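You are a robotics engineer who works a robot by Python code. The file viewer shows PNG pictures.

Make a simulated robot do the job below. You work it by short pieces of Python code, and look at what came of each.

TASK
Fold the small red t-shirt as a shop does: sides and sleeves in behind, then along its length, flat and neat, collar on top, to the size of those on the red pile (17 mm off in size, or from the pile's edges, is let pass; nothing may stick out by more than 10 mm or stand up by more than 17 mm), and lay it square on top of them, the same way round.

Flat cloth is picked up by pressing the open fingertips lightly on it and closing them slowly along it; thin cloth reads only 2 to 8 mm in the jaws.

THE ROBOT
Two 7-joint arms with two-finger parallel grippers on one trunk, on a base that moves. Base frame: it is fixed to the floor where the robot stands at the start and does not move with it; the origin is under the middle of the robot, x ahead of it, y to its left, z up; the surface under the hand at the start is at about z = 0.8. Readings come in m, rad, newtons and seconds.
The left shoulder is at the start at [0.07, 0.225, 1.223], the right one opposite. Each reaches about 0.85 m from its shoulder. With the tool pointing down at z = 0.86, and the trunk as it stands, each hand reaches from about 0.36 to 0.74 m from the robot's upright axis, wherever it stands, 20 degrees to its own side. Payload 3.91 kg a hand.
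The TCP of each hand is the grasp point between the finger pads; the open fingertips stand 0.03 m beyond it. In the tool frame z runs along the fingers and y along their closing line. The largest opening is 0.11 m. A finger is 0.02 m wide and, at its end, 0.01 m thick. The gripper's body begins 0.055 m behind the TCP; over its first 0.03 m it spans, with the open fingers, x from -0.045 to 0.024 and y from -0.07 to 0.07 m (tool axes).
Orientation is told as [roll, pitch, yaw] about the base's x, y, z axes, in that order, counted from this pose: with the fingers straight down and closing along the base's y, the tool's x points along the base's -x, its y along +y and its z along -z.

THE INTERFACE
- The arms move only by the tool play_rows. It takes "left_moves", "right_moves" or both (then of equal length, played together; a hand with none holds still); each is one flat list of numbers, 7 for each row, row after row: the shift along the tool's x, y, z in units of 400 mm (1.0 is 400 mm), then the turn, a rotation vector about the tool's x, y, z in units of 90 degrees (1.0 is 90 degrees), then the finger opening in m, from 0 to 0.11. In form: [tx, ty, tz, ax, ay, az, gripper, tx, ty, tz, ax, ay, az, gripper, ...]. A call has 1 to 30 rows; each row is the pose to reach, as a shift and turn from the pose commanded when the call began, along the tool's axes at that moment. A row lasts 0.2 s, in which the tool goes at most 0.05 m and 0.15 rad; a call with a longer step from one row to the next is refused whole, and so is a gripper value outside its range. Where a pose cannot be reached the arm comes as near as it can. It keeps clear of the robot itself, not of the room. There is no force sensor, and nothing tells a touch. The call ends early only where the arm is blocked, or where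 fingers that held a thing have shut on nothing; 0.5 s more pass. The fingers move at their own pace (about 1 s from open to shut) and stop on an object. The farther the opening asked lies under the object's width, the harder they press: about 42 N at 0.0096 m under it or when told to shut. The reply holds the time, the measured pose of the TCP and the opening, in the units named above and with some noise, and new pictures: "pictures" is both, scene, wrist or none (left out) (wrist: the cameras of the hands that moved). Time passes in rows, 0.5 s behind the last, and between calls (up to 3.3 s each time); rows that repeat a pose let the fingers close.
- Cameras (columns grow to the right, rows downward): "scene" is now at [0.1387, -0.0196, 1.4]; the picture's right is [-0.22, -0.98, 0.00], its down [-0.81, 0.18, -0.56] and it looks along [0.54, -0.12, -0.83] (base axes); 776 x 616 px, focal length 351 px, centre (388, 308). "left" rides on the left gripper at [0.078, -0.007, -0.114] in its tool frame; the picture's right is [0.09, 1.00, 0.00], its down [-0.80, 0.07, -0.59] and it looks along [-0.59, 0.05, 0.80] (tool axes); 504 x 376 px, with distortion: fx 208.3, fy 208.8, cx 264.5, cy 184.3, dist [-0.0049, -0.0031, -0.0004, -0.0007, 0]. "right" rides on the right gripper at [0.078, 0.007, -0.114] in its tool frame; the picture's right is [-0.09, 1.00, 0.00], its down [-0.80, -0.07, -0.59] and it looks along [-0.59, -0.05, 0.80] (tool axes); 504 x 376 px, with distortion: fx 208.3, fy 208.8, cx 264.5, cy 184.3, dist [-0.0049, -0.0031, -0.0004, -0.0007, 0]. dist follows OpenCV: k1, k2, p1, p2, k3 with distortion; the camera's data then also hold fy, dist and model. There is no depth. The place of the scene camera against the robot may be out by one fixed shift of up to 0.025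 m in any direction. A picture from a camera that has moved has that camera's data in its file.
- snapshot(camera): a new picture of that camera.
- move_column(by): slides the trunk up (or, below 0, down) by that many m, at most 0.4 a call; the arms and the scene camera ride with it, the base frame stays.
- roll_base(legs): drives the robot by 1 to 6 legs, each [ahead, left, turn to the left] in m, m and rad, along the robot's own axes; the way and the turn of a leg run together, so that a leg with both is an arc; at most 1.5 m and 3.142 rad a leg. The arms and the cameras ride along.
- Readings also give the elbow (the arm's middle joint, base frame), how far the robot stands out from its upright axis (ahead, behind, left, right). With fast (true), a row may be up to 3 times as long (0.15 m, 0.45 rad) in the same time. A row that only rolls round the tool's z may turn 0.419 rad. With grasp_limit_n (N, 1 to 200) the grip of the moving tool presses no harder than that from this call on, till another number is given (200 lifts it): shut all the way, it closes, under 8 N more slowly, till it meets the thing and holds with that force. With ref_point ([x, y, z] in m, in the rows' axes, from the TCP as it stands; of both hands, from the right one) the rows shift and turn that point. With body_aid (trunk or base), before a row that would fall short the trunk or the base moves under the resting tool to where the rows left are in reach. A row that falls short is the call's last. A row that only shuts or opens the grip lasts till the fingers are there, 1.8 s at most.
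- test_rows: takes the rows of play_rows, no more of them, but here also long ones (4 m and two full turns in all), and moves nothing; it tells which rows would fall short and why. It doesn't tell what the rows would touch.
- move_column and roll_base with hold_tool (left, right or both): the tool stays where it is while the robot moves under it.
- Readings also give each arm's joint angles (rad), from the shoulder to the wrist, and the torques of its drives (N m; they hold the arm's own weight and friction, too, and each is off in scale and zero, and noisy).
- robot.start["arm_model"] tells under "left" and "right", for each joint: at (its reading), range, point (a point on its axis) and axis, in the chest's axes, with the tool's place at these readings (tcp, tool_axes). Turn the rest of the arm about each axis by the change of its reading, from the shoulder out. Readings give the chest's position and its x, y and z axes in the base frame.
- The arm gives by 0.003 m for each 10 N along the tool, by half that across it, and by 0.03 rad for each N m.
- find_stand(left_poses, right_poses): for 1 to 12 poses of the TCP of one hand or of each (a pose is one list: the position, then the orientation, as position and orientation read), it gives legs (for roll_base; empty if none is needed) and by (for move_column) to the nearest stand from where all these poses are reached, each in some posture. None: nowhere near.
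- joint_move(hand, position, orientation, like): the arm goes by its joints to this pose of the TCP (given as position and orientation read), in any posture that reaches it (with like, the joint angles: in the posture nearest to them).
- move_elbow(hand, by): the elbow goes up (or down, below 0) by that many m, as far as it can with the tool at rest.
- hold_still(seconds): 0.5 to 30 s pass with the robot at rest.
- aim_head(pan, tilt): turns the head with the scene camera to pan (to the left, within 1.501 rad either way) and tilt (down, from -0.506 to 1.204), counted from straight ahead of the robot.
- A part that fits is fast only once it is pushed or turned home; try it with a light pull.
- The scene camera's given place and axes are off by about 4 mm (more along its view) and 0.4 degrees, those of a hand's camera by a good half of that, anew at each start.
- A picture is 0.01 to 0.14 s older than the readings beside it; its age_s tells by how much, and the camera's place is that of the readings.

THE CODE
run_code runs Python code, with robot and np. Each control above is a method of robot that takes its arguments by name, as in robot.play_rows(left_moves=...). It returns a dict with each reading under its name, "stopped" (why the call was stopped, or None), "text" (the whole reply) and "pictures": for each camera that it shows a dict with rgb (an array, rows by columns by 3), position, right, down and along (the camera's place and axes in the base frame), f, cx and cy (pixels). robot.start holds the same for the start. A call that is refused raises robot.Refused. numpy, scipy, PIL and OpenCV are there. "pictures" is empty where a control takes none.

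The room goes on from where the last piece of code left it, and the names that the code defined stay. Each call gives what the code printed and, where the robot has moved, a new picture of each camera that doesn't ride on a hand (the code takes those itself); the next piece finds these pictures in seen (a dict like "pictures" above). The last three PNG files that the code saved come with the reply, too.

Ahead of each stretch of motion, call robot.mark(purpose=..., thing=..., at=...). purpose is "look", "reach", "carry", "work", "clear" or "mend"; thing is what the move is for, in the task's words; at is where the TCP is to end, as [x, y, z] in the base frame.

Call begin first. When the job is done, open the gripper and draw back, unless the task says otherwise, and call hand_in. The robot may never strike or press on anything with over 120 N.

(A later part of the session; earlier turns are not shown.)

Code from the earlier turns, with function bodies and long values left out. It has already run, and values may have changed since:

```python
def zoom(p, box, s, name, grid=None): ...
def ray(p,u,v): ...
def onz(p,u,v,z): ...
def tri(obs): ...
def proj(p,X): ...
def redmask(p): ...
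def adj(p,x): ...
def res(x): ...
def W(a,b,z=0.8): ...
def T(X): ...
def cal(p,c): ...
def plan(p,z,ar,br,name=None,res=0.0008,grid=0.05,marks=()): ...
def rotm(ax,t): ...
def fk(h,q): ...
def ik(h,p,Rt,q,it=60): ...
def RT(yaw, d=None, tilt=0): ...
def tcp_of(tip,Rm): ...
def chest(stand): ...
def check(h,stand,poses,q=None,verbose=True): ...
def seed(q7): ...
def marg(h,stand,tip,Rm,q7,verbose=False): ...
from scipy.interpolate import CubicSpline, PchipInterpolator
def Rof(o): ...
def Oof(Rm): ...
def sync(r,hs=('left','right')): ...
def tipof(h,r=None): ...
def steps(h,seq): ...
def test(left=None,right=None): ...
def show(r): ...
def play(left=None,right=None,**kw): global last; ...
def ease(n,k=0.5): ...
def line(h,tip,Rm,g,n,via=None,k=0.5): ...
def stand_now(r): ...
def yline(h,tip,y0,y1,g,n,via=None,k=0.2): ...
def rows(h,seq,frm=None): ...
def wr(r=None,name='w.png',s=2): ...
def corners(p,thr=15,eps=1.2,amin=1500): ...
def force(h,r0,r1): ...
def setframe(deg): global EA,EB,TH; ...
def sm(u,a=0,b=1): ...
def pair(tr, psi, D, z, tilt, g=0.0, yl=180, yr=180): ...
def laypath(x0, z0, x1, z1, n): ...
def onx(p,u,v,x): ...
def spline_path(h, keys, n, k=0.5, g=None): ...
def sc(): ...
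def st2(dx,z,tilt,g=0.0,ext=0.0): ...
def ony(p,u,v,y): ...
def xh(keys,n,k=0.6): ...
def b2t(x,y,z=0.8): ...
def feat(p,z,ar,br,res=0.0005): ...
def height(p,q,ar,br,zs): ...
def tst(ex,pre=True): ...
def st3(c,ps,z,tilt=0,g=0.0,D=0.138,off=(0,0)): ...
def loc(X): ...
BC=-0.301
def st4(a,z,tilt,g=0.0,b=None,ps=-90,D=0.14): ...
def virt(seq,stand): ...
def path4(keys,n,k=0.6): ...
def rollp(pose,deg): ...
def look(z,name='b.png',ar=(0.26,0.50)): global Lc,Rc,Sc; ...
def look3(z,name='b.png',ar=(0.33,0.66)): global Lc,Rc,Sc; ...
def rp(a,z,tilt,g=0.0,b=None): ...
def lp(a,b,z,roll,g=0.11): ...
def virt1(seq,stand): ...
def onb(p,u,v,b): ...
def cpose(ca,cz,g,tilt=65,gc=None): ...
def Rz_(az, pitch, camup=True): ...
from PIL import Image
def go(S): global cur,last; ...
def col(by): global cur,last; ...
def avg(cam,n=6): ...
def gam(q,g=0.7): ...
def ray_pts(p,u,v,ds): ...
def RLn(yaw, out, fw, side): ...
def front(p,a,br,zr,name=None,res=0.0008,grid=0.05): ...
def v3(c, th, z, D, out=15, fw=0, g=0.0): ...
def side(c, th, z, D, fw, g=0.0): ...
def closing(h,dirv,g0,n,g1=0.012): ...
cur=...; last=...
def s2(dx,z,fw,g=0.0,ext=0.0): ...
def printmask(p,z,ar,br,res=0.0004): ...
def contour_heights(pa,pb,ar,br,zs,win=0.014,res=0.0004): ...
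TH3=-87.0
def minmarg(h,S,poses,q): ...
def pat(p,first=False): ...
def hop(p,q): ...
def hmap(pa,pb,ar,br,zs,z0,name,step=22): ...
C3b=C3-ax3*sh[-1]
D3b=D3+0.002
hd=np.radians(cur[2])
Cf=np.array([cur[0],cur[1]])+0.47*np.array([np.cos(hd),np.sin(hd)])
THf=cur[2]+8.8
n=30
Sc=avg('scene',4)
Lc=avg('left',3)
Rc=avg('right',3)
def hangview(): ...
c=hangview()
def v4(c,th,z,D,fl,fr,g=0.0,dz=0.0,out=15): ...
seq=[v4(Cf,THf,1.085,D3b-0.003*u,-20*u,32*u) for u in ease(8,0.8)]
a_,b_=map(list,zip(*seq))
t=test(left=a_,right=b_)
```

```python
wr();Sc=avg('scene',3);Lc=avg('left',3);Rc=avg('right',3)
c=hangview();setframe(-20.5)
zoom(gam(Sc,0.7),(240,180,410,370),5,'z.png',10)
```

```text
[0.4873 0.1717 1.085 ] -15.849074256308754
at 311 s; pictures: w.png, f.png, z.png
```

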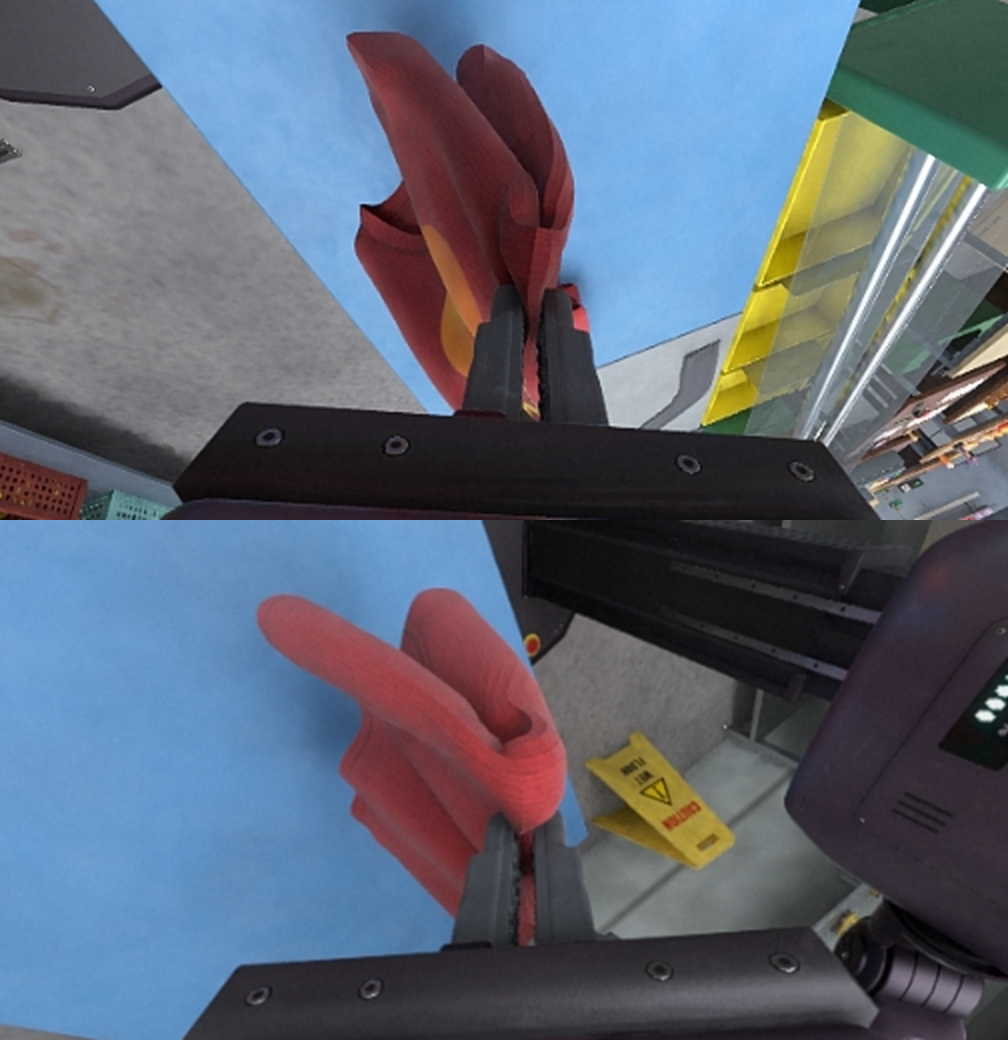

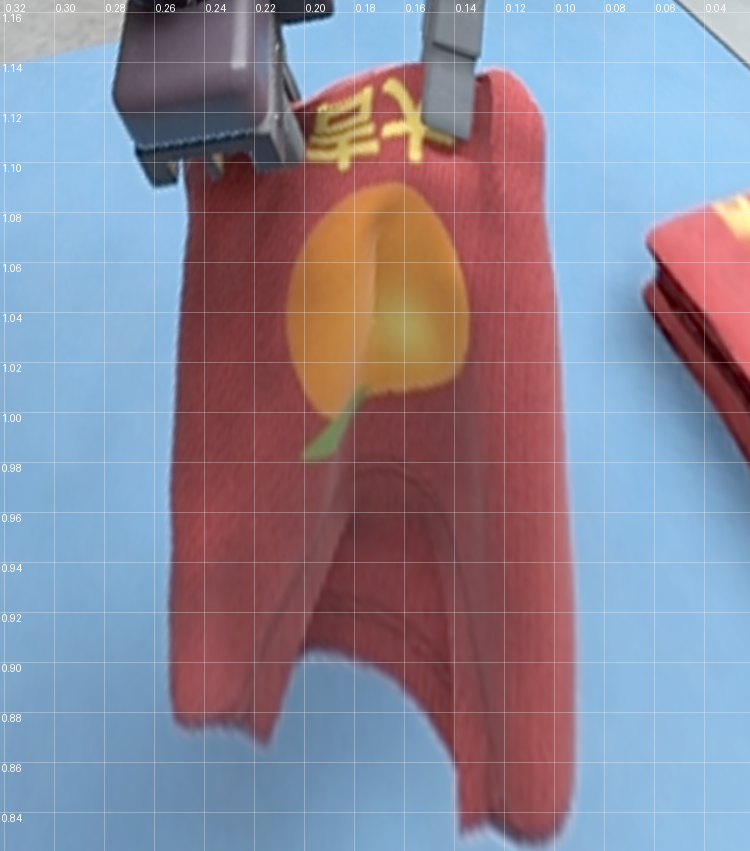

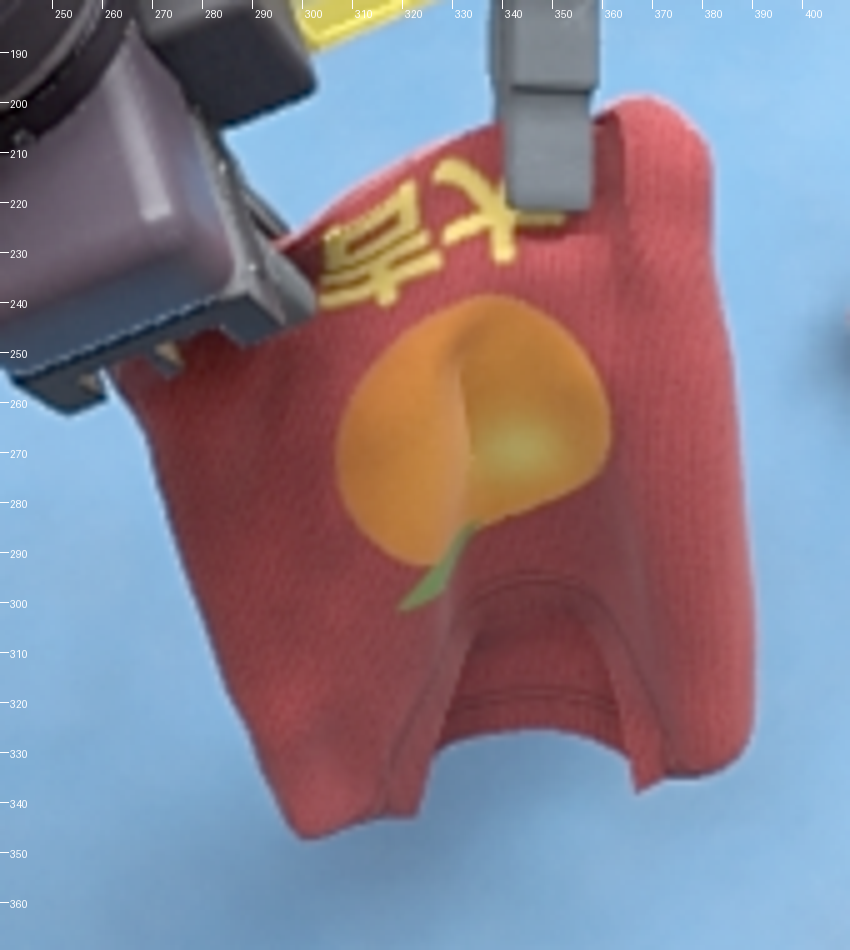

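```python
c=hangview()
zoom(gam(Lc,0.7),(160,0,310,160),6,'l.png',10);zoom(gam(Rc,0.7),(115,20,300,190),6,'r.png',10)
for nm,o in {'L shoulder':[(Lc,174,17),(Sc,301,347)],'R shoulder':[(Rc,222,36),(Sc,384,333)],'R collar tip':[(Lc,180,103),(Sc,366.5,338)]}.items():
    x,e=tri(o);print(nm,(T(x)-c).round(4),e)
for nm,q,u,v in[('L collar end',Lc,190,16),('L hem end',Lc,242,23),('R hem end',Rc,133,42),('R collar end',Rc,218,35)]:
    print(nm,[(T(onz(q,u,v,c[2]-dz))-c).round(3) for dz in(0.16,0.175,0.19)])
setframe(-20.5)
```

```text
[0.4873 0.1717 1.085 ] -15.849074256308754
L shoulder [-0.0444  0.0769 -0.1756] [0.0009, 0.0009]
R shoulder [-0.0609 -0.0586 -0.1925] [0.0042, 0.0042]
R collar tip [-0.0603 -0.0244 -0.1865] [0.0001, 0.0001]
L collar end [array([-0.03 ,  0.082, -0.16 ]), array([-0.029,  0.079, -0.175]), array([-0.028,  0.075, -0.19 ])]
L hem end [array([ 0.024,  0.077, -0.16 ]), array([ 0.028,  0.073, -0.175]), array([ 0.032,  0.069, -0.19 ])]
R hem end [array([ 0.042, -0.088, -0.16 ]), array([ 0.041, -0.085, -0.175]), array([ 0.04 , -0.082, -0.19 ])]
R collar end [array([-0.045, -0.074, -0.16 ]), array([-0.051, -0.069, -0.175]), array([-0.057, -0.065, -0.19 ])]
at 311 s; pictures: f.png, l.png, r.png
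```

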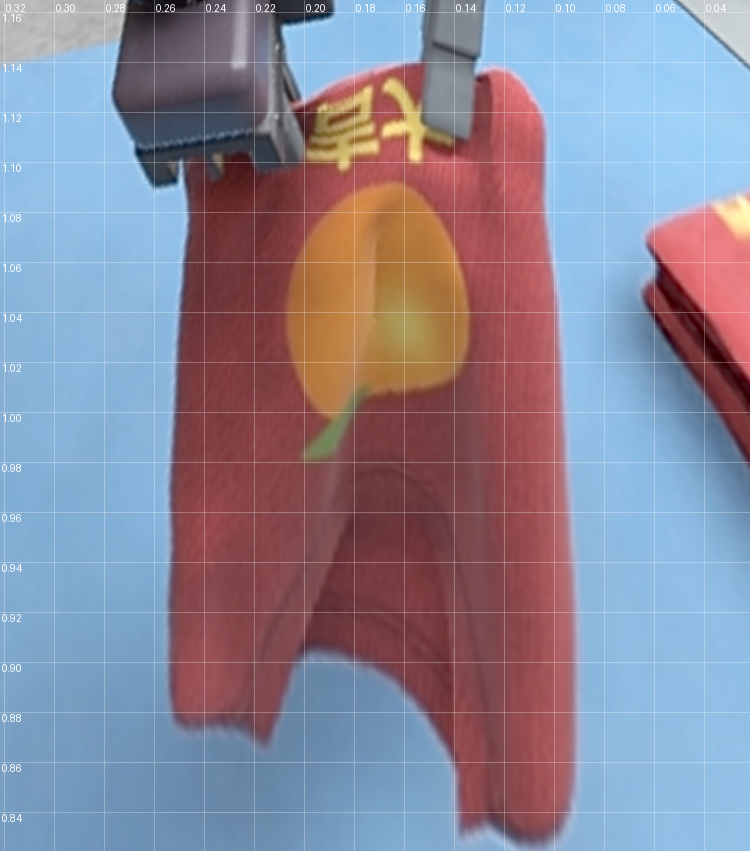

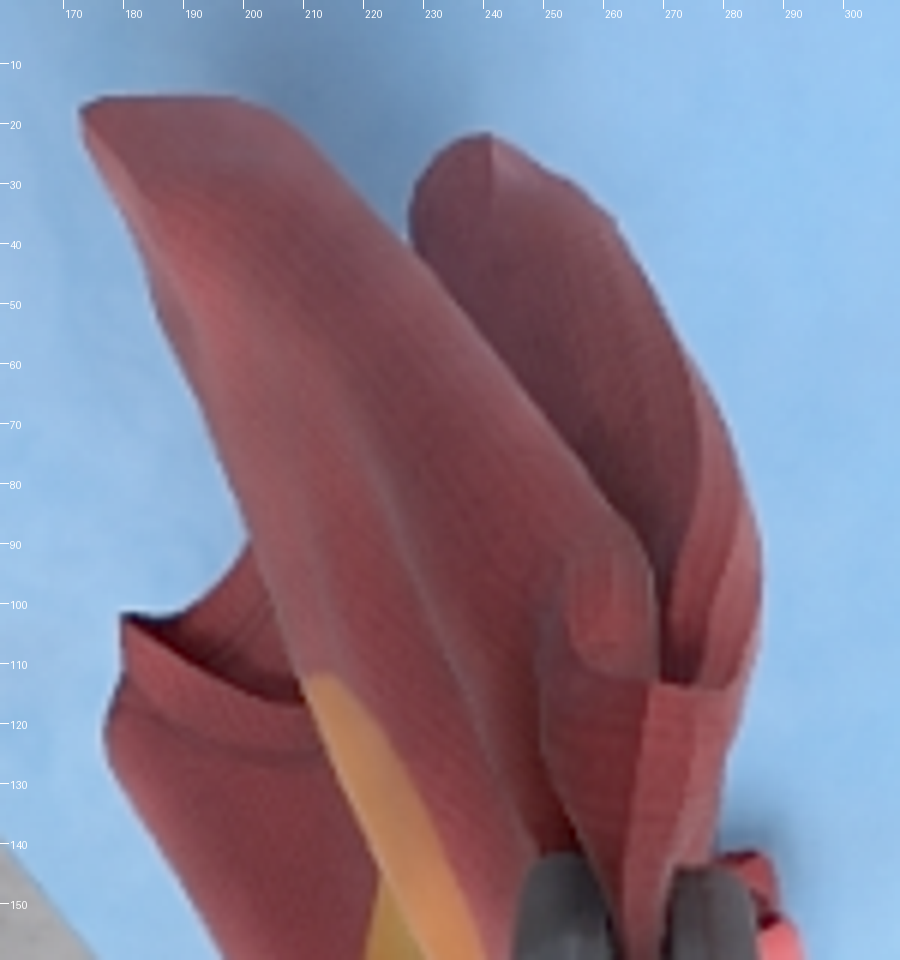

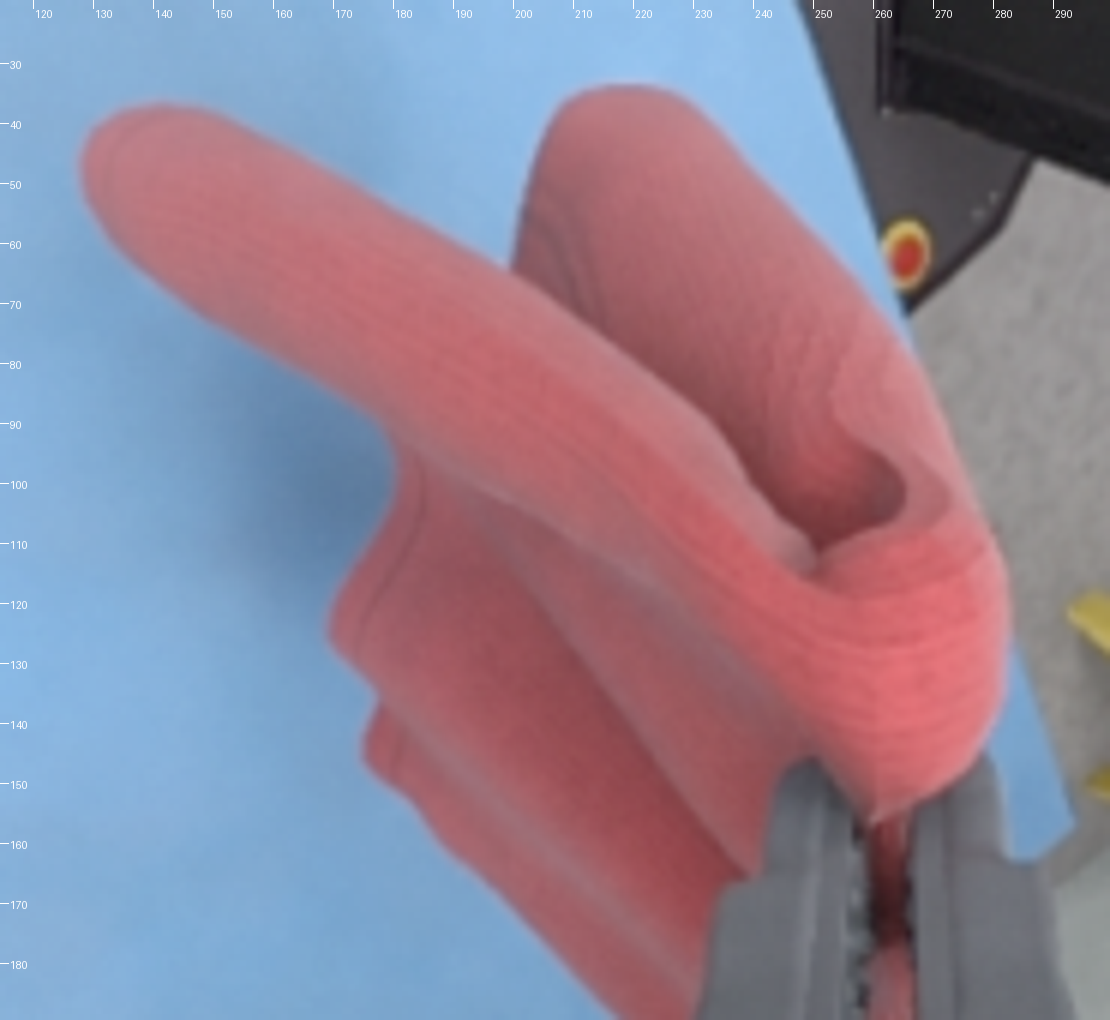

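```python
ql=np.array(last['left_joint angles']);qr=np.array(last['right_joint angles'])
KA=[(0.36,1.085,-20,32),(0.34,1.05,-20,32),(0.345,1.03,-20,32),(0.40,1.025,-20,32),(0.45,1.015,-20,32)]
KB=[(0.45,1.015,-20,32),(0.49,0.985,-20,32),(0.53,0.945,-20,32),(0.57,0.905,-15,32),(0.59,0.885,5,32),(0.604,0.873,25,30),(0.63,0.89,18,18)]
for ch in(1.213,1.28):
  for b0,hd in[(-0.255,-4),(-0.22,-8),(-0.255,-10),(-0.22,0)]:
    out=[]
    for a0,K in[(0.0,KA),(0.04,KA),(0.08,KA),(0.115,KA),(0.08,KB),(0.115,KB)]:
        ps=[v4((k[0],BC),0,k[1],0.07,k[2],k[3]) for k in K];S=(a0,b0,hd,ch)
        out.append('%.2f%s L %s R %s'%(a0,'A' if K is KA else 'B',minmarg('left',S,[q[0][:2] for q in ps],ql.copy()),minmarg('right',S,[q[1][:2] for q in ps],qr.copy())))
    print(ch,b0,hd);print('   '+'\n   '.join(out))
```

```text
1.213 -0.255 -4
   0.00A L 0.06 j4@1 R 0.27 j5@4
   0.04A L -0.01 j4@1 R 0.29 j5@4
   0.08A L -0.04 j4@2 R 0.31 j5@4
   0.12A L -0.07 j4@2 R 0.22 j4@1
   0.08B L 0.13 j4@0 R -0.00 j3@5
   0.12B L 0.04 j4@0 R 0.25 j5@4
1.213 -0.22 -8
   0.00A L 0.10 j4@1 R 0.18 j3@4
   0.04A L 0.02 j4@1 R 0.27 j5@4
   0.08A L -0.02 j4@2 R 0.29 j5@4
   0.12A L -0.03 j4@2 R 0.25 j4@1
   0.08B L 0.16 j4@0 R -0.04 j3@5
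   0.12B L 0.08 j4@0 R 0.13 j3@5
1.213 -0.255 -10
   0.00A L -0.00 j4@1 R 0.21 j3@4
   0.04A L -0.04 j4@1 R 0.31 j5@4
   0.08A L -0.07 j4@2 R 0.33 j5@4
   0.12A L -0.09 j4@2 R 0.31 j4@1
   0.08B L 0.05 j4@0 R -0.05 j3@5
   0.12B L -0.01 j4@0 R 0.08 j3@5
1.213 -0.22 0
   0.00A L 0.20 j4@1 R 0.20 j5@4
   0.04A L 0.11 j4@1 R 0.23 j5@4
   0.08A L 0.03 j4@1 R 0.25 j5@4
   0.12A L -0.00 j4@2 R 0.13 j4@1
   0.08B L 0.20 j2@5 R 0.09 j3@5
   0.12B L 0.18 j4@0 R 0.22 j5@4
1.28 -0.255 -4
   0.00A L 0.06 j4@1 R 0.27 j5@4
   0.04A L -0.01 j4@1 R 0.29 j5@4
   0.08A L -0.04 j4@1 R 0.31 j5@4
   0.12A L -0.07 j4@1 R 0.23 j4@1
   0.08B L 0.16 j4@0 R -0.03 j3@5
   0.12B L 0.07 j4@0 R 0.21 j3@5
1.28 -0.22 -8
   0.00A L 0.09 j4@1 R 0.24 j5@4
   0.04A L 0.02 j4@1 R 0.27 j5@4
   0.08A L -0.02 j4@1 R 0.29 j5@4
   0.12A L -0.03 j4@1 R 0.26 j4@1
   0.08B L 0.19 j4@0 R -0.06 j3@5
   0.12B L 0.11 j4@0 R 0.05 j3@5
1.28 -0.255 -10
   0.00A L -0.00 j4@1 R 0.27 j3@4
   0.04A L -0.04 j4@1 R 0.30 j5@4
   0.08A L -0.08 j4@1 R 0.33 j5@4
   0.12A L -0.09 j4@1 R 0.32 j4@1
   0.08B L 0.08 j4@0 R -0.07 j3@5
   0.12B L 0.00 j4@0 R -0.00 j3@5
1.28 -0.22 0
   0.00A L 0.20 j4@1 R 0.22 j5@4
   0.04A L 0.11 j4@1 R 0.25 j5@4
   0.08A L 0.03 j4@1 R 0.26 j5@4
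   0.12A L -0.00 j4@1 R 0.14 j4@1
   0.08B L 0.10 j3@5 R 0.03 j3@5
   0.12B L 0.21 j4@0 R 0.23 j5@4
at 311 s; pictures: none, as the robot has not moved
```

```python
res=[]
for a0 in(0.08,0.10,0.12):
  for b0 in(-0.21,-0.18,-0.15):
    for hd in(0,6,12):
        S=(a0,b0,hd,1.213);ps=[v4((k[0],BC),0,k[1],0.07,k[2],k[3]) for k in KA+KB]
        L=minmarg('left',S,[q[0][:2] for q in ps],ql.copy());R_=minmarg('right',S,[q[1][:2] for q in ps],qr.copy())
        res.append((min(float(L.split()[0]),float(R_.split()[0])),S,L,R_))
for q in sorted(res,reverse=True)[:8]: print(q)
```

```text
(0.13, (0.1, -0.18, 0, 1.213), '0.13 j4@2', '0.16 j5@0')
(0.1, (0.12, -0.18, 0, 1.213), '0.11 j4@2', '0.10 j4@1')
(0.09, (0.12, -0.15, 0, 1.213), '0.14 j2@10', '0.09 j5@0')
(0.08, (0.1, -0.15, 0, 1.213), '0.08 j2@10', '0.10 j5@0')
(0.07, (0.1, -0.21, 6, 1.213), '0.07 j2@10', '0.10 j4@1')
(0.06, (0.08, -0.21, 0, 1.213), '0.06 j4@1', '0.08 j3@10')
(0.04, (0.1, -0.21, 0, 1.213), '0.04 j4@2', '0.18 j4@1')
(0.04, (0.08, -0.18, 0, 1.213), '0.11 j2@10', '0.04 j3@10')
at 311 s; pictures: none, as the robot has not moved
```

```python
SL=(0.105,-0.185,0.0,cur[3])
K=[(0.52,1.085,-20,32),(0.44,1.085,-20,32)]+KA+KB
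ps=[v4((k[0],BC),0,k[1],0.07,k[2],k[3]) for k in K]
a_,b_=map(list,zip(*virt(ps,SL)));t=test(left=a_,right=b_)
if 'every row' in t['text']:
    robot.mark(purpose='carry',thing='small red t-shirt onto the red pile',at=[float(v) for v in tcp_of(W(*ps[-2][1][0]),ps[-2][1][1])])
    go(SL[:3]);wr()
```

```text
{'left': (14, (np.float64(0.1235), 0.349)), 'right': (14, (np.float64(0.1342), 0.209))}
left hand would fall short: row 3, 4, 5, 6, 7 (row 3: the arm would meet the robot's body; short by 0.039 m and 0.0 rad; the last pose is in reach with the trunk moved by 0.15 m; with body_aid the robot looks for a place from which the rows are in reach)
at 311 s; pictures: scene
```

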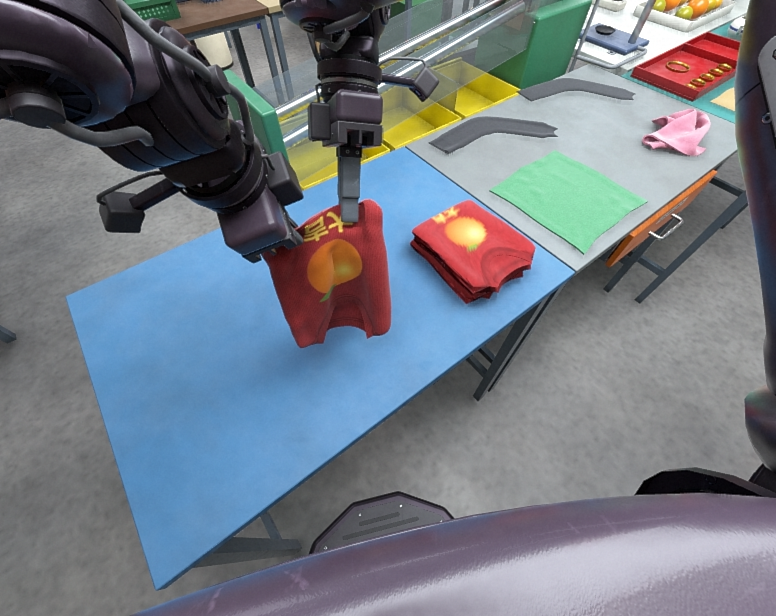

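```python
SA=(-0.02,-0.21,0.0,cur[3]);SB=(0.11,-0.21,0.0,cur[3])
KA=[(0.40,1.085,-20,32),(0.36,1.07,-20,32),(0.342,1.04,-20,32),(0.345,1.005,-20,32),(0.39,1.008,-20,32),(0.44,1.012,-20,32),(0.483,0.99,-20,31)]
KB=[(0.483,0.99,-20,31),(0.523,0.952,-20,32),(0.563,0.911,-15,32),(0.588,0.886,10,32),(0.604,0.873,28,30),(0.63,0.89,18,18)]
psA=[v4((k[0],BC),0,k[1],0.07,k[2],k[3]) for k in KA];psB=[v4((k[0],BC),0,k[1],0.07,k[2],k[3]) for k in KB]
a_,b_=map(list,zip(*virt(psA,SA)));t1=test(left=a_,right=b_)
a_,b_=map(list,zip(*virt(psB,SB)));t2=test(left=a_,right=b_)
if 'every row' in t1['text'] and 'every row' in t2['text']:
    robot.mark(purpose='carry',thing='small red t-shirt onto the red pile',at=[float(v) for v in tcp_of(W(*psB[-2][1][0]),psB[-2][1][1])])
    go(SA[:3]);wr()
```

```text
{'left': (7, (np.float64(0.0987), 0.154)), 'right': (7, (np.float64(0.1099), 0.154))}
every row is in reach
{'left': (6, (np.float64(0.1583), 0.436)), 'right': (6, (np.float64(0.1692), 0.209))}
every row is in reach
t 314.1 stopped None chest [-0.0857, -0.1916, 1.2132]
left tip [ 0.4474 -0.1716  1.0846] cmd [ 0.4474 -0.1716  1.0846] rot err [0. 0. 0.] gap 0.0056 
   q [2.26, 0.571, -1.817, 2.089, -1.164, 0.188, 1.689] tau [11.44, 0.58, 10.02, -4.74, 0.37, -0.52, 0.04]
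right tip [ 0.4602 -0.2396  1.0851] cmd [ 0.4602 -0.2396  1.0851] rot err [0. 0. 0.] gap 0.0054 
   q [2.269, -0.066, -2.546, 1.173, -1.0, 1.614, 1.023] tau [13.83, 3.9, 1.72, -4.15, -0.09, 0.56, -0.08]
(np.float64(-0.017173072369273713), np.float64(-0.20947916403392933), np.float64(0.5610687294473533), np.float64(1.2132))
at 314 s; pictures: scene, w.png
```

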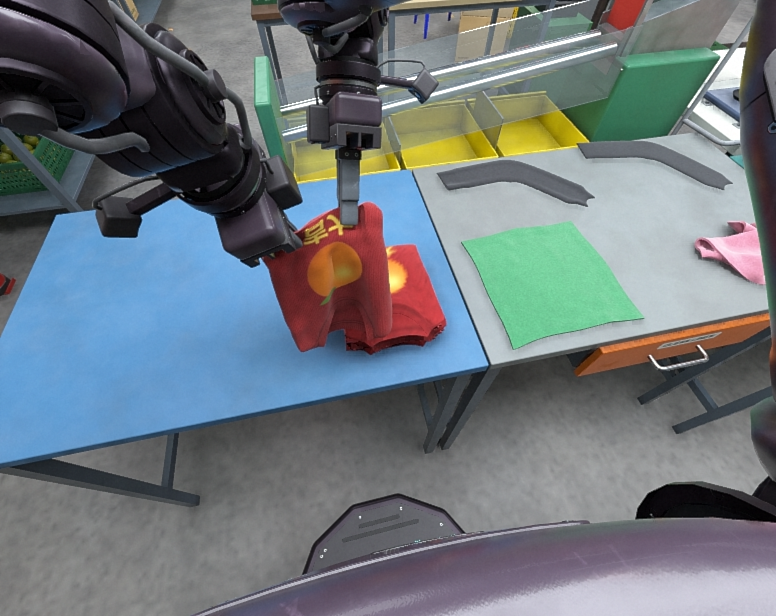

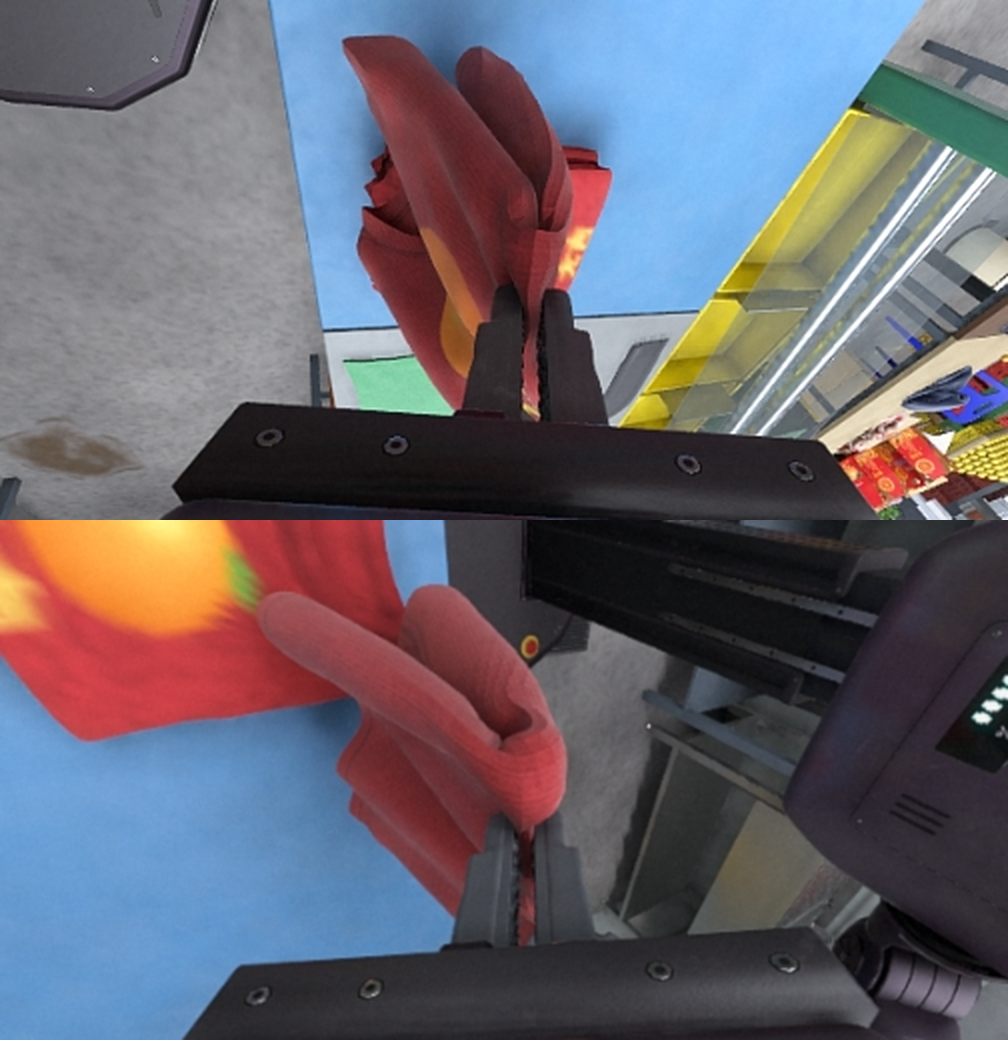

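```python
def path5(keys,n,k=0.6):
    # keys: a,b,z,th,left lean,right lean,D
    K=np.array(keys,float);d=np.linalg.norm(np.diff(K[:,:3],axis=0),axis=1)+0.0006*np.abs(np.diff(K[:,4:6],axis=0)).max(1);s=np.r_[0,np.cumsum(d)];s/=s[-1]
    Kp=PchipInterpolator(s,K)(np.clip(ease(n,k),0,1))
    return map(list,zip(*[v4(q[:2],q[3],q[2],q[6],q[4],q[5]) for q in Kp]))
c=(tipof('left')+tipof('right'))/2;d=tipof('left')-tipof('right');th=np.degrees(np.arctan2(d[1],d[0]))-90;print(c,th)
BH=BC+0.003
a_,b_=path5([(c[0],c[1],c[2],th,-20,32,0.069),(0.39,-0.25,1.082,5,-20,32,0.07),(0.348,BH+0.008,1.06,0.5,-20,32,0.0705),(0.34,BH,1.03,0,-20,32,0.0705),(0.342,BH,1.005,0,-20,32,0.0705)],20,k=0.9)
t=test(left=a_,right=b_)
if 'every row' in t['text']:
    r=play(left=a_,right=b_);wr()
    Sc=avg('scene',3);Lc=avg('left',3);Rc=avg('right',3)
    ims=[plan(gam(q,0.8),0.856,(0.36,0.68),(-0.44,-0.16),res=0.0004,grid=0.02) for q in(Lc,Rc)]
    im=Image.new('RGB',(ims[0].width*2,ims[0].height));im.paste(ims[0],(0,0));im.paste(ims[1],(ims[0].width,0));im.save('a.png')
```

```text
[ 0.4538 -0.2056  1.0848] 10.621400977475844
{'left': (20, (np.float64(0.0157), 0.022)), 'right': (20, (np.float64(0.0175), 0.022))}
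every row is in reach
t 320.1 stopped None chest [-0.0876, -0.1946, 1.2129]
left tip [ 0.3422 -0.2644  1.005 ] cmd [ 0.342  -0.2627  1.005 ] rot err [-0.001  0.003  0.001] gap 0.0056 
   q [2.152, 0.264, -1.782, 2.262, -1.07, -0.03, 1.983] tau [10.81, 3.23, 9.13, -3.41, 0.09, -0.45, 0.08]
right tip [ 0.3424 -0.335   1.0048] cmd [ 0.342  -0.3332  1.005 ] rot err [ 0.    -0.004  0.002] gap 0.0054 
   q [2.187, 0.656, -2.211, 1.89, -1.136, 0.983, 1.271] tau [10.48, -1.87, 5.24, -1.42, 0.08, 0.57, -0.01]
at 321 s; pictures: scene, w.png, a.png
```

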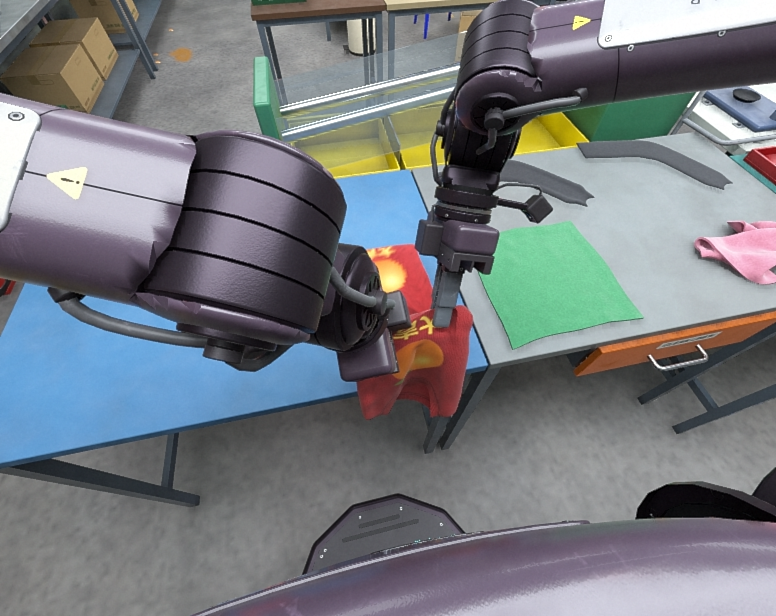

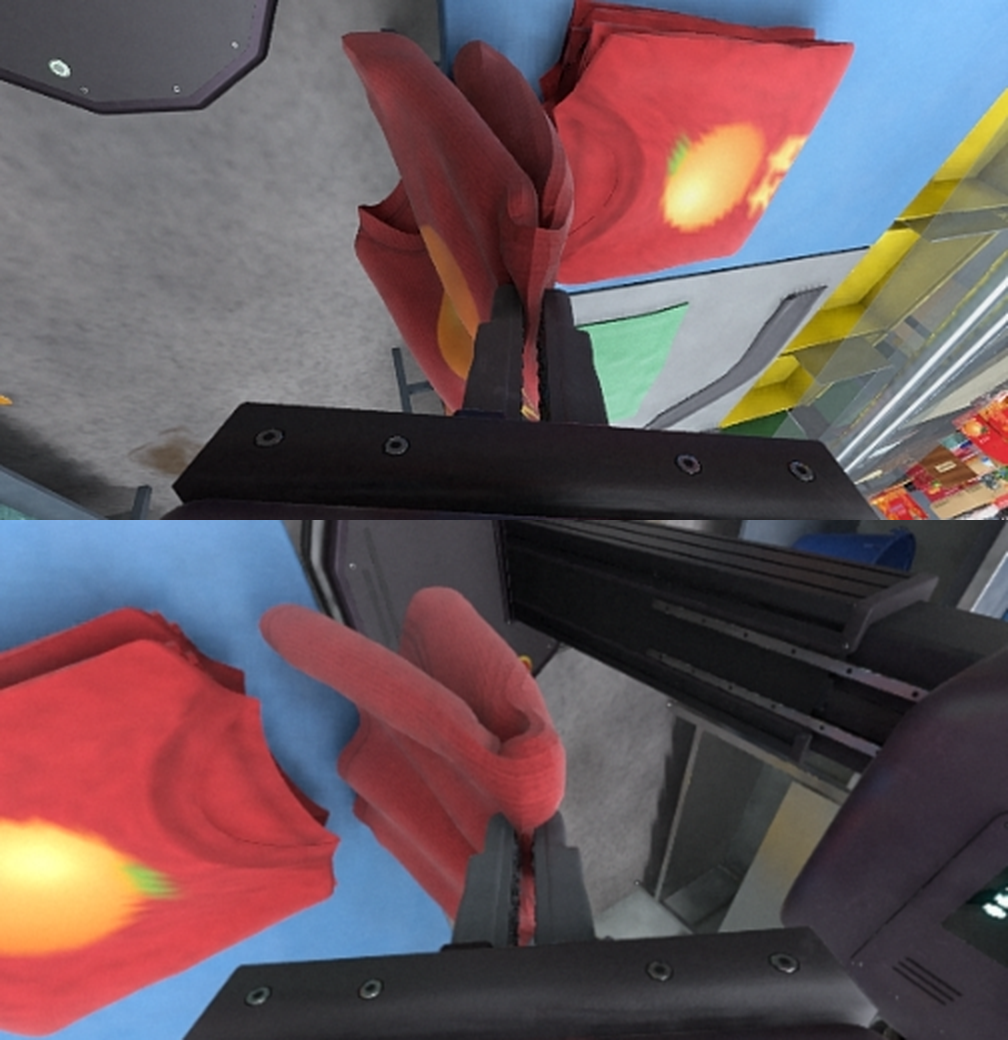

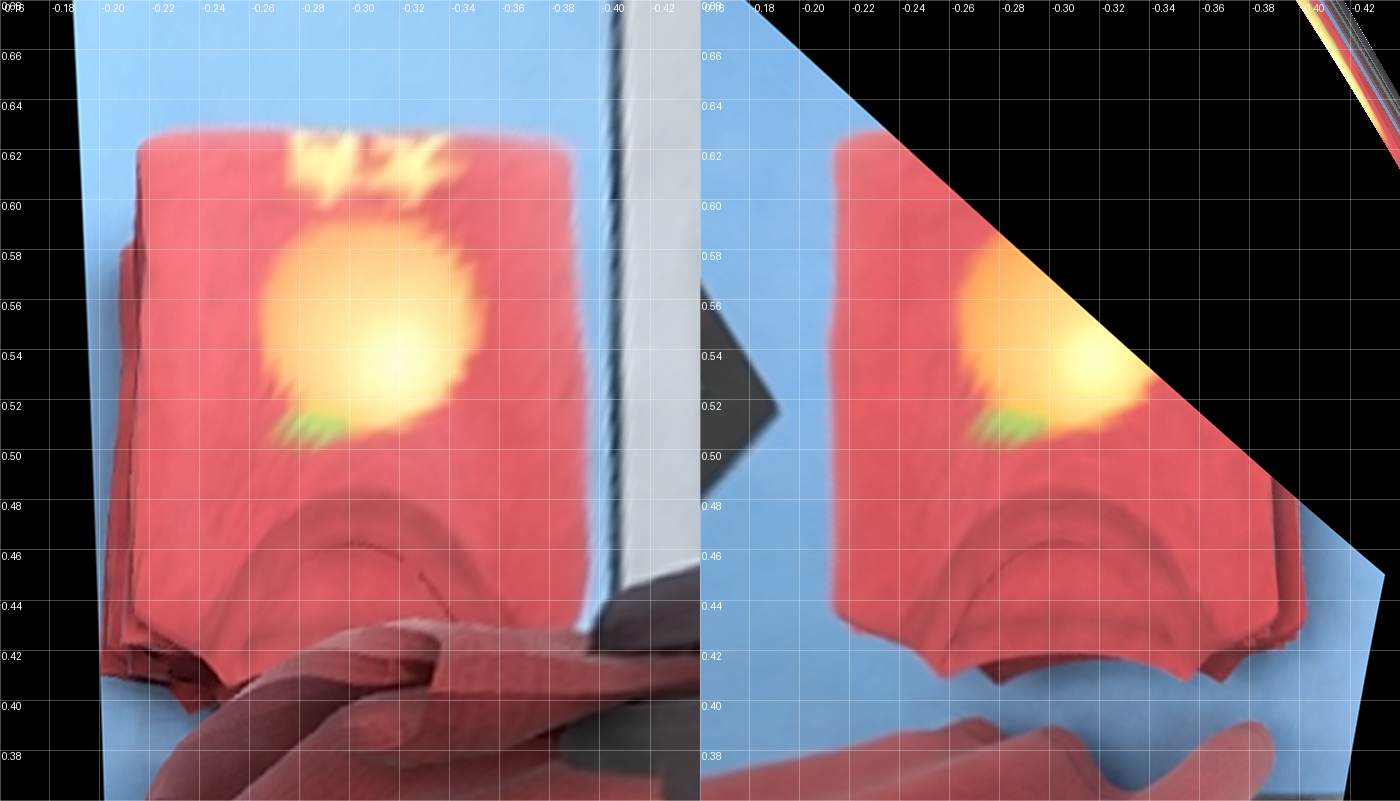

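```python
BC=-0.303;BH=-0.2985
a_,b_=path5([(0.342,BH,1.005,0,-20,32,0.0705),(0.39,BH,1.007,0,-20,32,0.0705),(0.445,BH,1.007,0,-20,31,0.0705),(0.484,BH,0.99,0,-20,30,0.0705)],14,k=0.7)
t=test(left=a_,right=b_)
if 'every row' in t['text']:
    r=play(left=a_,right=b_);wr()
    Sc=avg('scene',3);Lc=avg('left',3);Rc=avg('right',3)
    zoom(gam(Sc,0.8),(310,200,480,380),5,'z.png',10)
```

```text
{'left': (14, (np.float64(0.0146), 0.0)), 'right': (14, (np.float64(0.0145), 0.006))}
every row is in reach
t 324.0 stopped None chest [-0.0864, -0.1948, 1.2132]
left tip [ 0.4841 -0.2648  0.9908] cmd [ 0.484  -0.2632  0.99  ] rot err [-0.001  0.003  0.001] gap 0.0056 
   q [2.056, 0.267, -1.951, 1.831, -0.939, 0.044, 1.552] tau [13.77, 3.01, 10.71, -3.43, 0.35, -0.59, 0.04]
right tip [ 0.4842 -0.3354  0.9896] cmd [ 0.484  -0.3337  0.99  ] rot err [ 0.003 -0.002  0.004] gap 0.0054 
   q [2.066, 0.225, -2.473, 1.211, -1.138, 1.283, 0.918] tau [14.76, -0.47, 3.05, -3.18, -0.18, 0.56, -0.06]
at 324 s; pictures: scene, w.png, z.png
```

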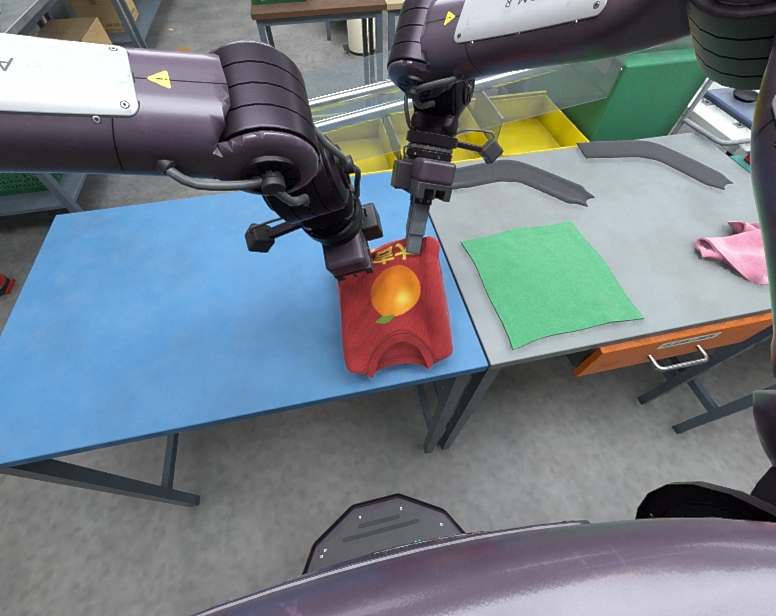

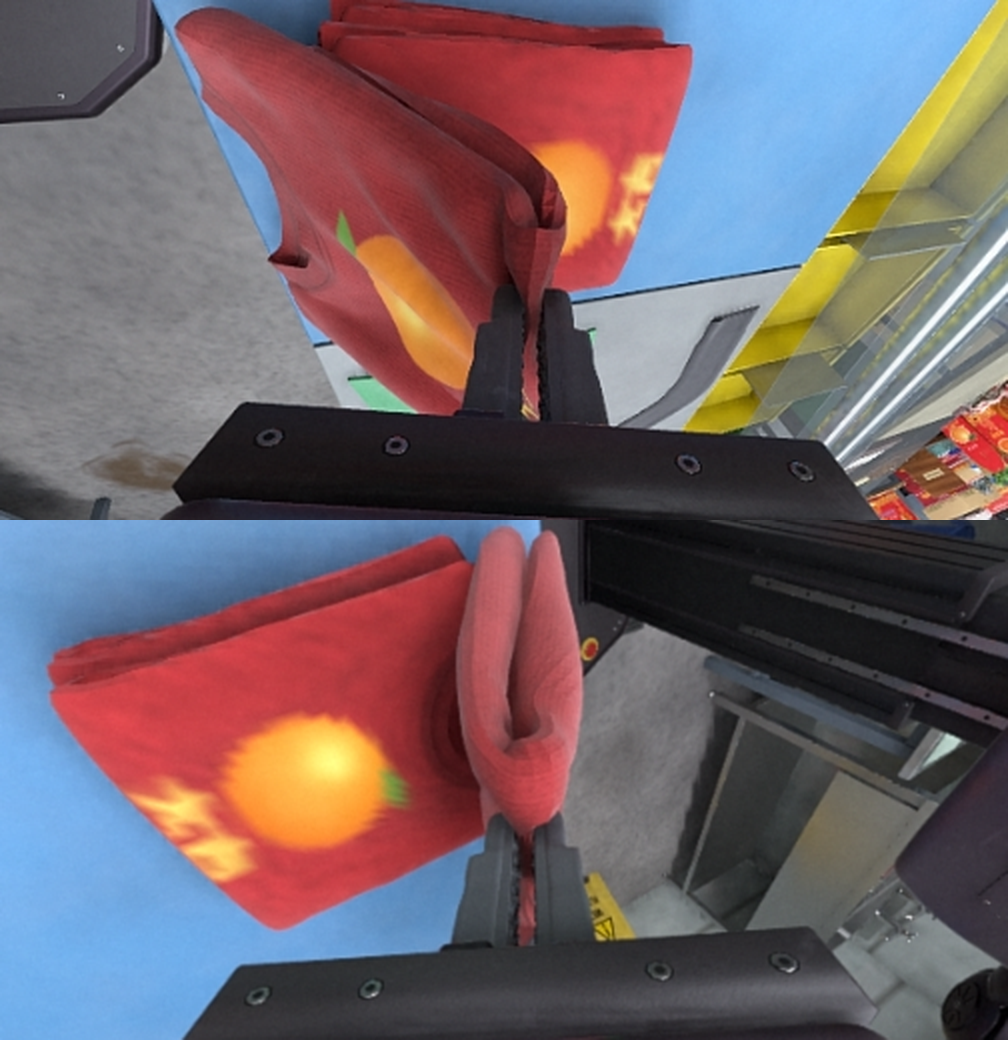

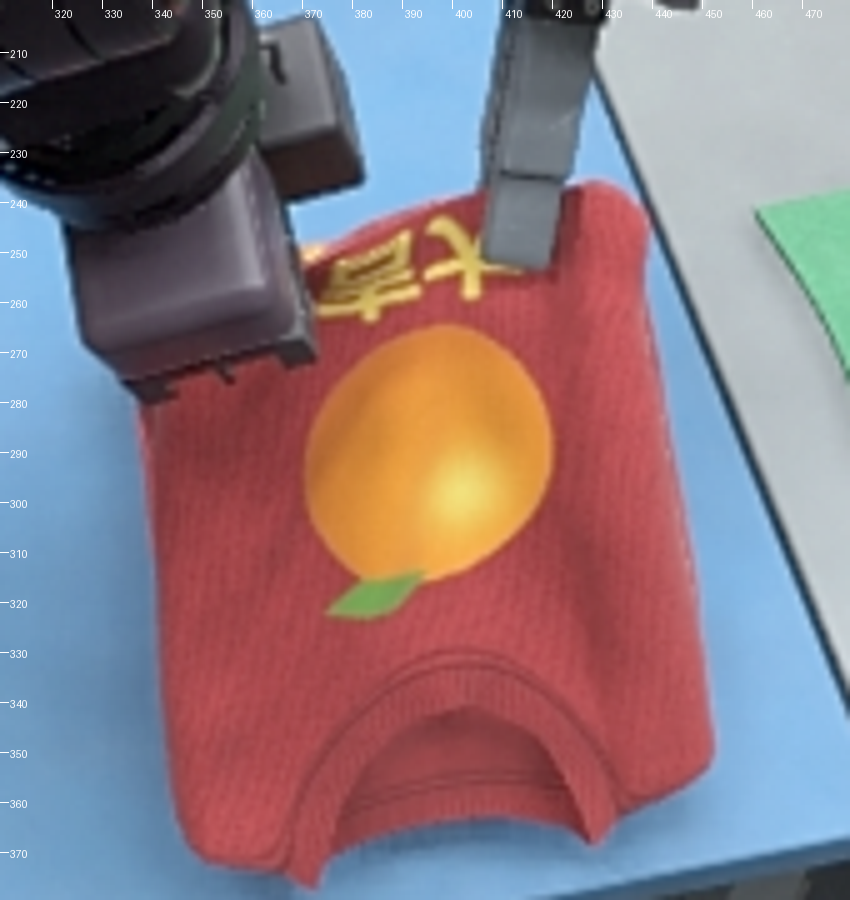

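```python
for nm,o in {'L shoulder':[(Lc,89,10),(Sc,346,370)],'R shoulder':[(Rc,274,5),(Sc,452,352)],'R collar tip':[(Lc,134,130),(Sc,428.5,368.5)]}.items():
    x,e=tri(o);print(nm,T(x).round(4),e)
print('hem R',[T(onz(Rc,250,4,z)).round(3) for z in(0.83,0.84,0.85)])
print('col R',[T(onz(Rc,274,5,z)).round(3) for z in(0.83,0.84,0.85,0.86)])
r=robot.roll_base(legs=[[0.122,0.0,0.0]],hold_tool='both');last=r;cur=stand_now(r);show(r);print(cur,r['stopped']);sync(r);wr()
```

```text
L shoulder [ 0.3738 -0.2065  0.8562] [0.0024, 0.0024]
R shoulder [ 0.3747 -0.39    0.8395] [0.0007, 0.0007]
R collar tip [ 0.3582 -0.3434  0.8293] [0.0005, 0.0005]
hem R [array([ 0.4  , -0.395,  0.83 ]), array([ 0.405, -0.397,  0.84 ]), array([ 0.41 , -0.399,  0.85 ])]
col R [array([ 0.368, -0.388,  0.83 ]), array([ 0.375, -0.391,  0.84 ]), array([ 0.381, -0.393,  0.85 ]), array([ 0.387, -0.395,  0.86 ])]
t 327.1 stopped None chest [0.0282, -0.2362, 1.2136]
left tip [ 0.4846 -0.2646  0.9903] cmd [ 0.484  -0.2632  0.99  ] rot err [-0.001  0.003  0.001] gap 0.0056 
   q [2.1, 0.262, -1.827, 2.203, -1.049, -0.073, 1.906] tau [10.46, 2.85, 8.9, -3.79, 0.23, -0.59, -0.05]
right tip [ 0.4845 -0.3352  0.9896] cmd [ 0.484  -0.3337  0.99  ] rot err [ 0.002 -0.004  0.002] gap 0.0054 
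   q [2.14, 0.639, -2.211, 1.833, -1.136, 0.935, 1.227] tau [10.73, -2.5, 5.09, -1.63, 0.07, 0.6, -0.08]
(np.float64(0.105133139190291), np.float64(-0.21136612294895452), np.float64(0.44647717042118856), np.float64(1.2136)) None
at 327 s; pictures: scene, w.png
```

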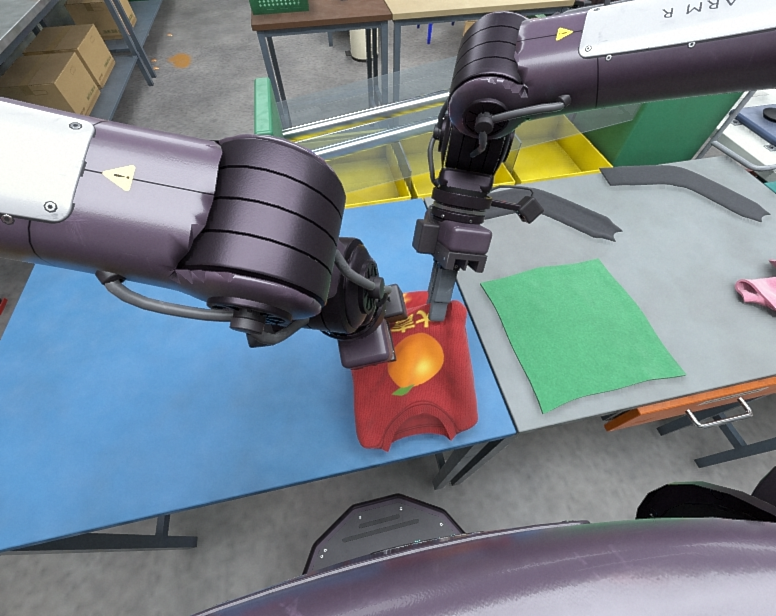

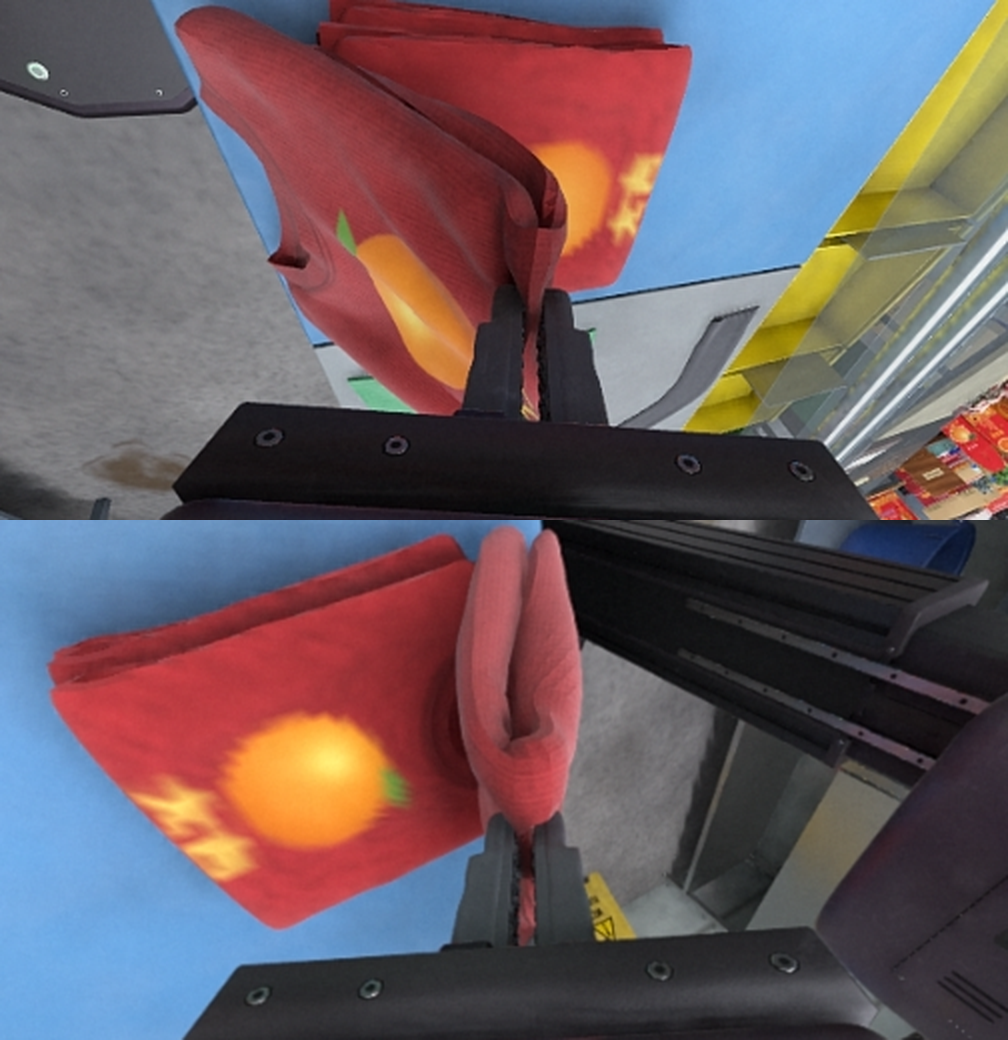

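```python
BH=-0.3005
c=(tipof('left')+tipof('right'))/2
a_,b_=path5([(c[0],c[1],c[2],0,-20,30,0.0705),(0.523,BH,0.957,0,-20,31,0.0705),(0.56,BH,0.924,0,-17,32,0.0705),(0.587,BH,0.902,0,-12,32,0.0705)],13,k=0.8)
t=test(left=a_,right=b_)
def look4(z,name='b.png',ar=(0.36,0.66)):
    global Sc,Rc,Lc
    wr();Sc=avg('scene',3);Rc=avg('right',3);Lc=avg('left',3)
    PO=[(0.433,-0.214),(0.408,-0.257),(0.418,-0.303),(0.408,-0.354),(0.433,-0.394),(0.629,-0.390),(0.629,-0.214),(0.433,-0.214)]
    ims=[plan(gam(p,0.8),z,ar,(-0.43,-0.17),res=0.0005,grid=0.02,marks=[PO]) for p in(Lc,Sc,Rc)]
    im=Image.new('RGB',(ims[0].width*3,ims[0].height))
    for i,k in enumerate(ims): im.paste(k,(i*k.width,0))
    im.save(name)
if 'every row' in t['text']:
    r=play(left=a_,right=b_);look4(0.873)
```

```text
{'left': (13, (np.float64(0.0155), 0.025)), 'right': (13, (np.float64(0.0155), 0.007))}
every row is in reach
t 331.0 stopped None chest [0.0294, -0.2364, 1.2139]
left tip [ 0.5872 -0.2652  0.9022] cmd [ 0.587  -0.2652  0.902 ] rot err [ 0.003 -0.002 -0.004] gap 0.0056 
   q [1.874, 0.222, -2.025, 1.754, -0.867, 0.026, 1.506] tau [14.41, 1.98, 10.82, -1.72, 0.44, -0.33, 0.03]
right tip [ 0.5873 -0.3362  0.9021] cmd [ 0.587  -0.3357  0.902 ] rot err [-0.001 -0.005  0.002] gap 0.0054 
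   q [1.861, 0.291, -2.374, 1.215, -1.121, 1.091, 0.934] tau [14.74, 0.34, 4.03, -1.82, -0.25, 0.45, -0.04]
at 331 s; pictures: scene, w.png, b.png
```

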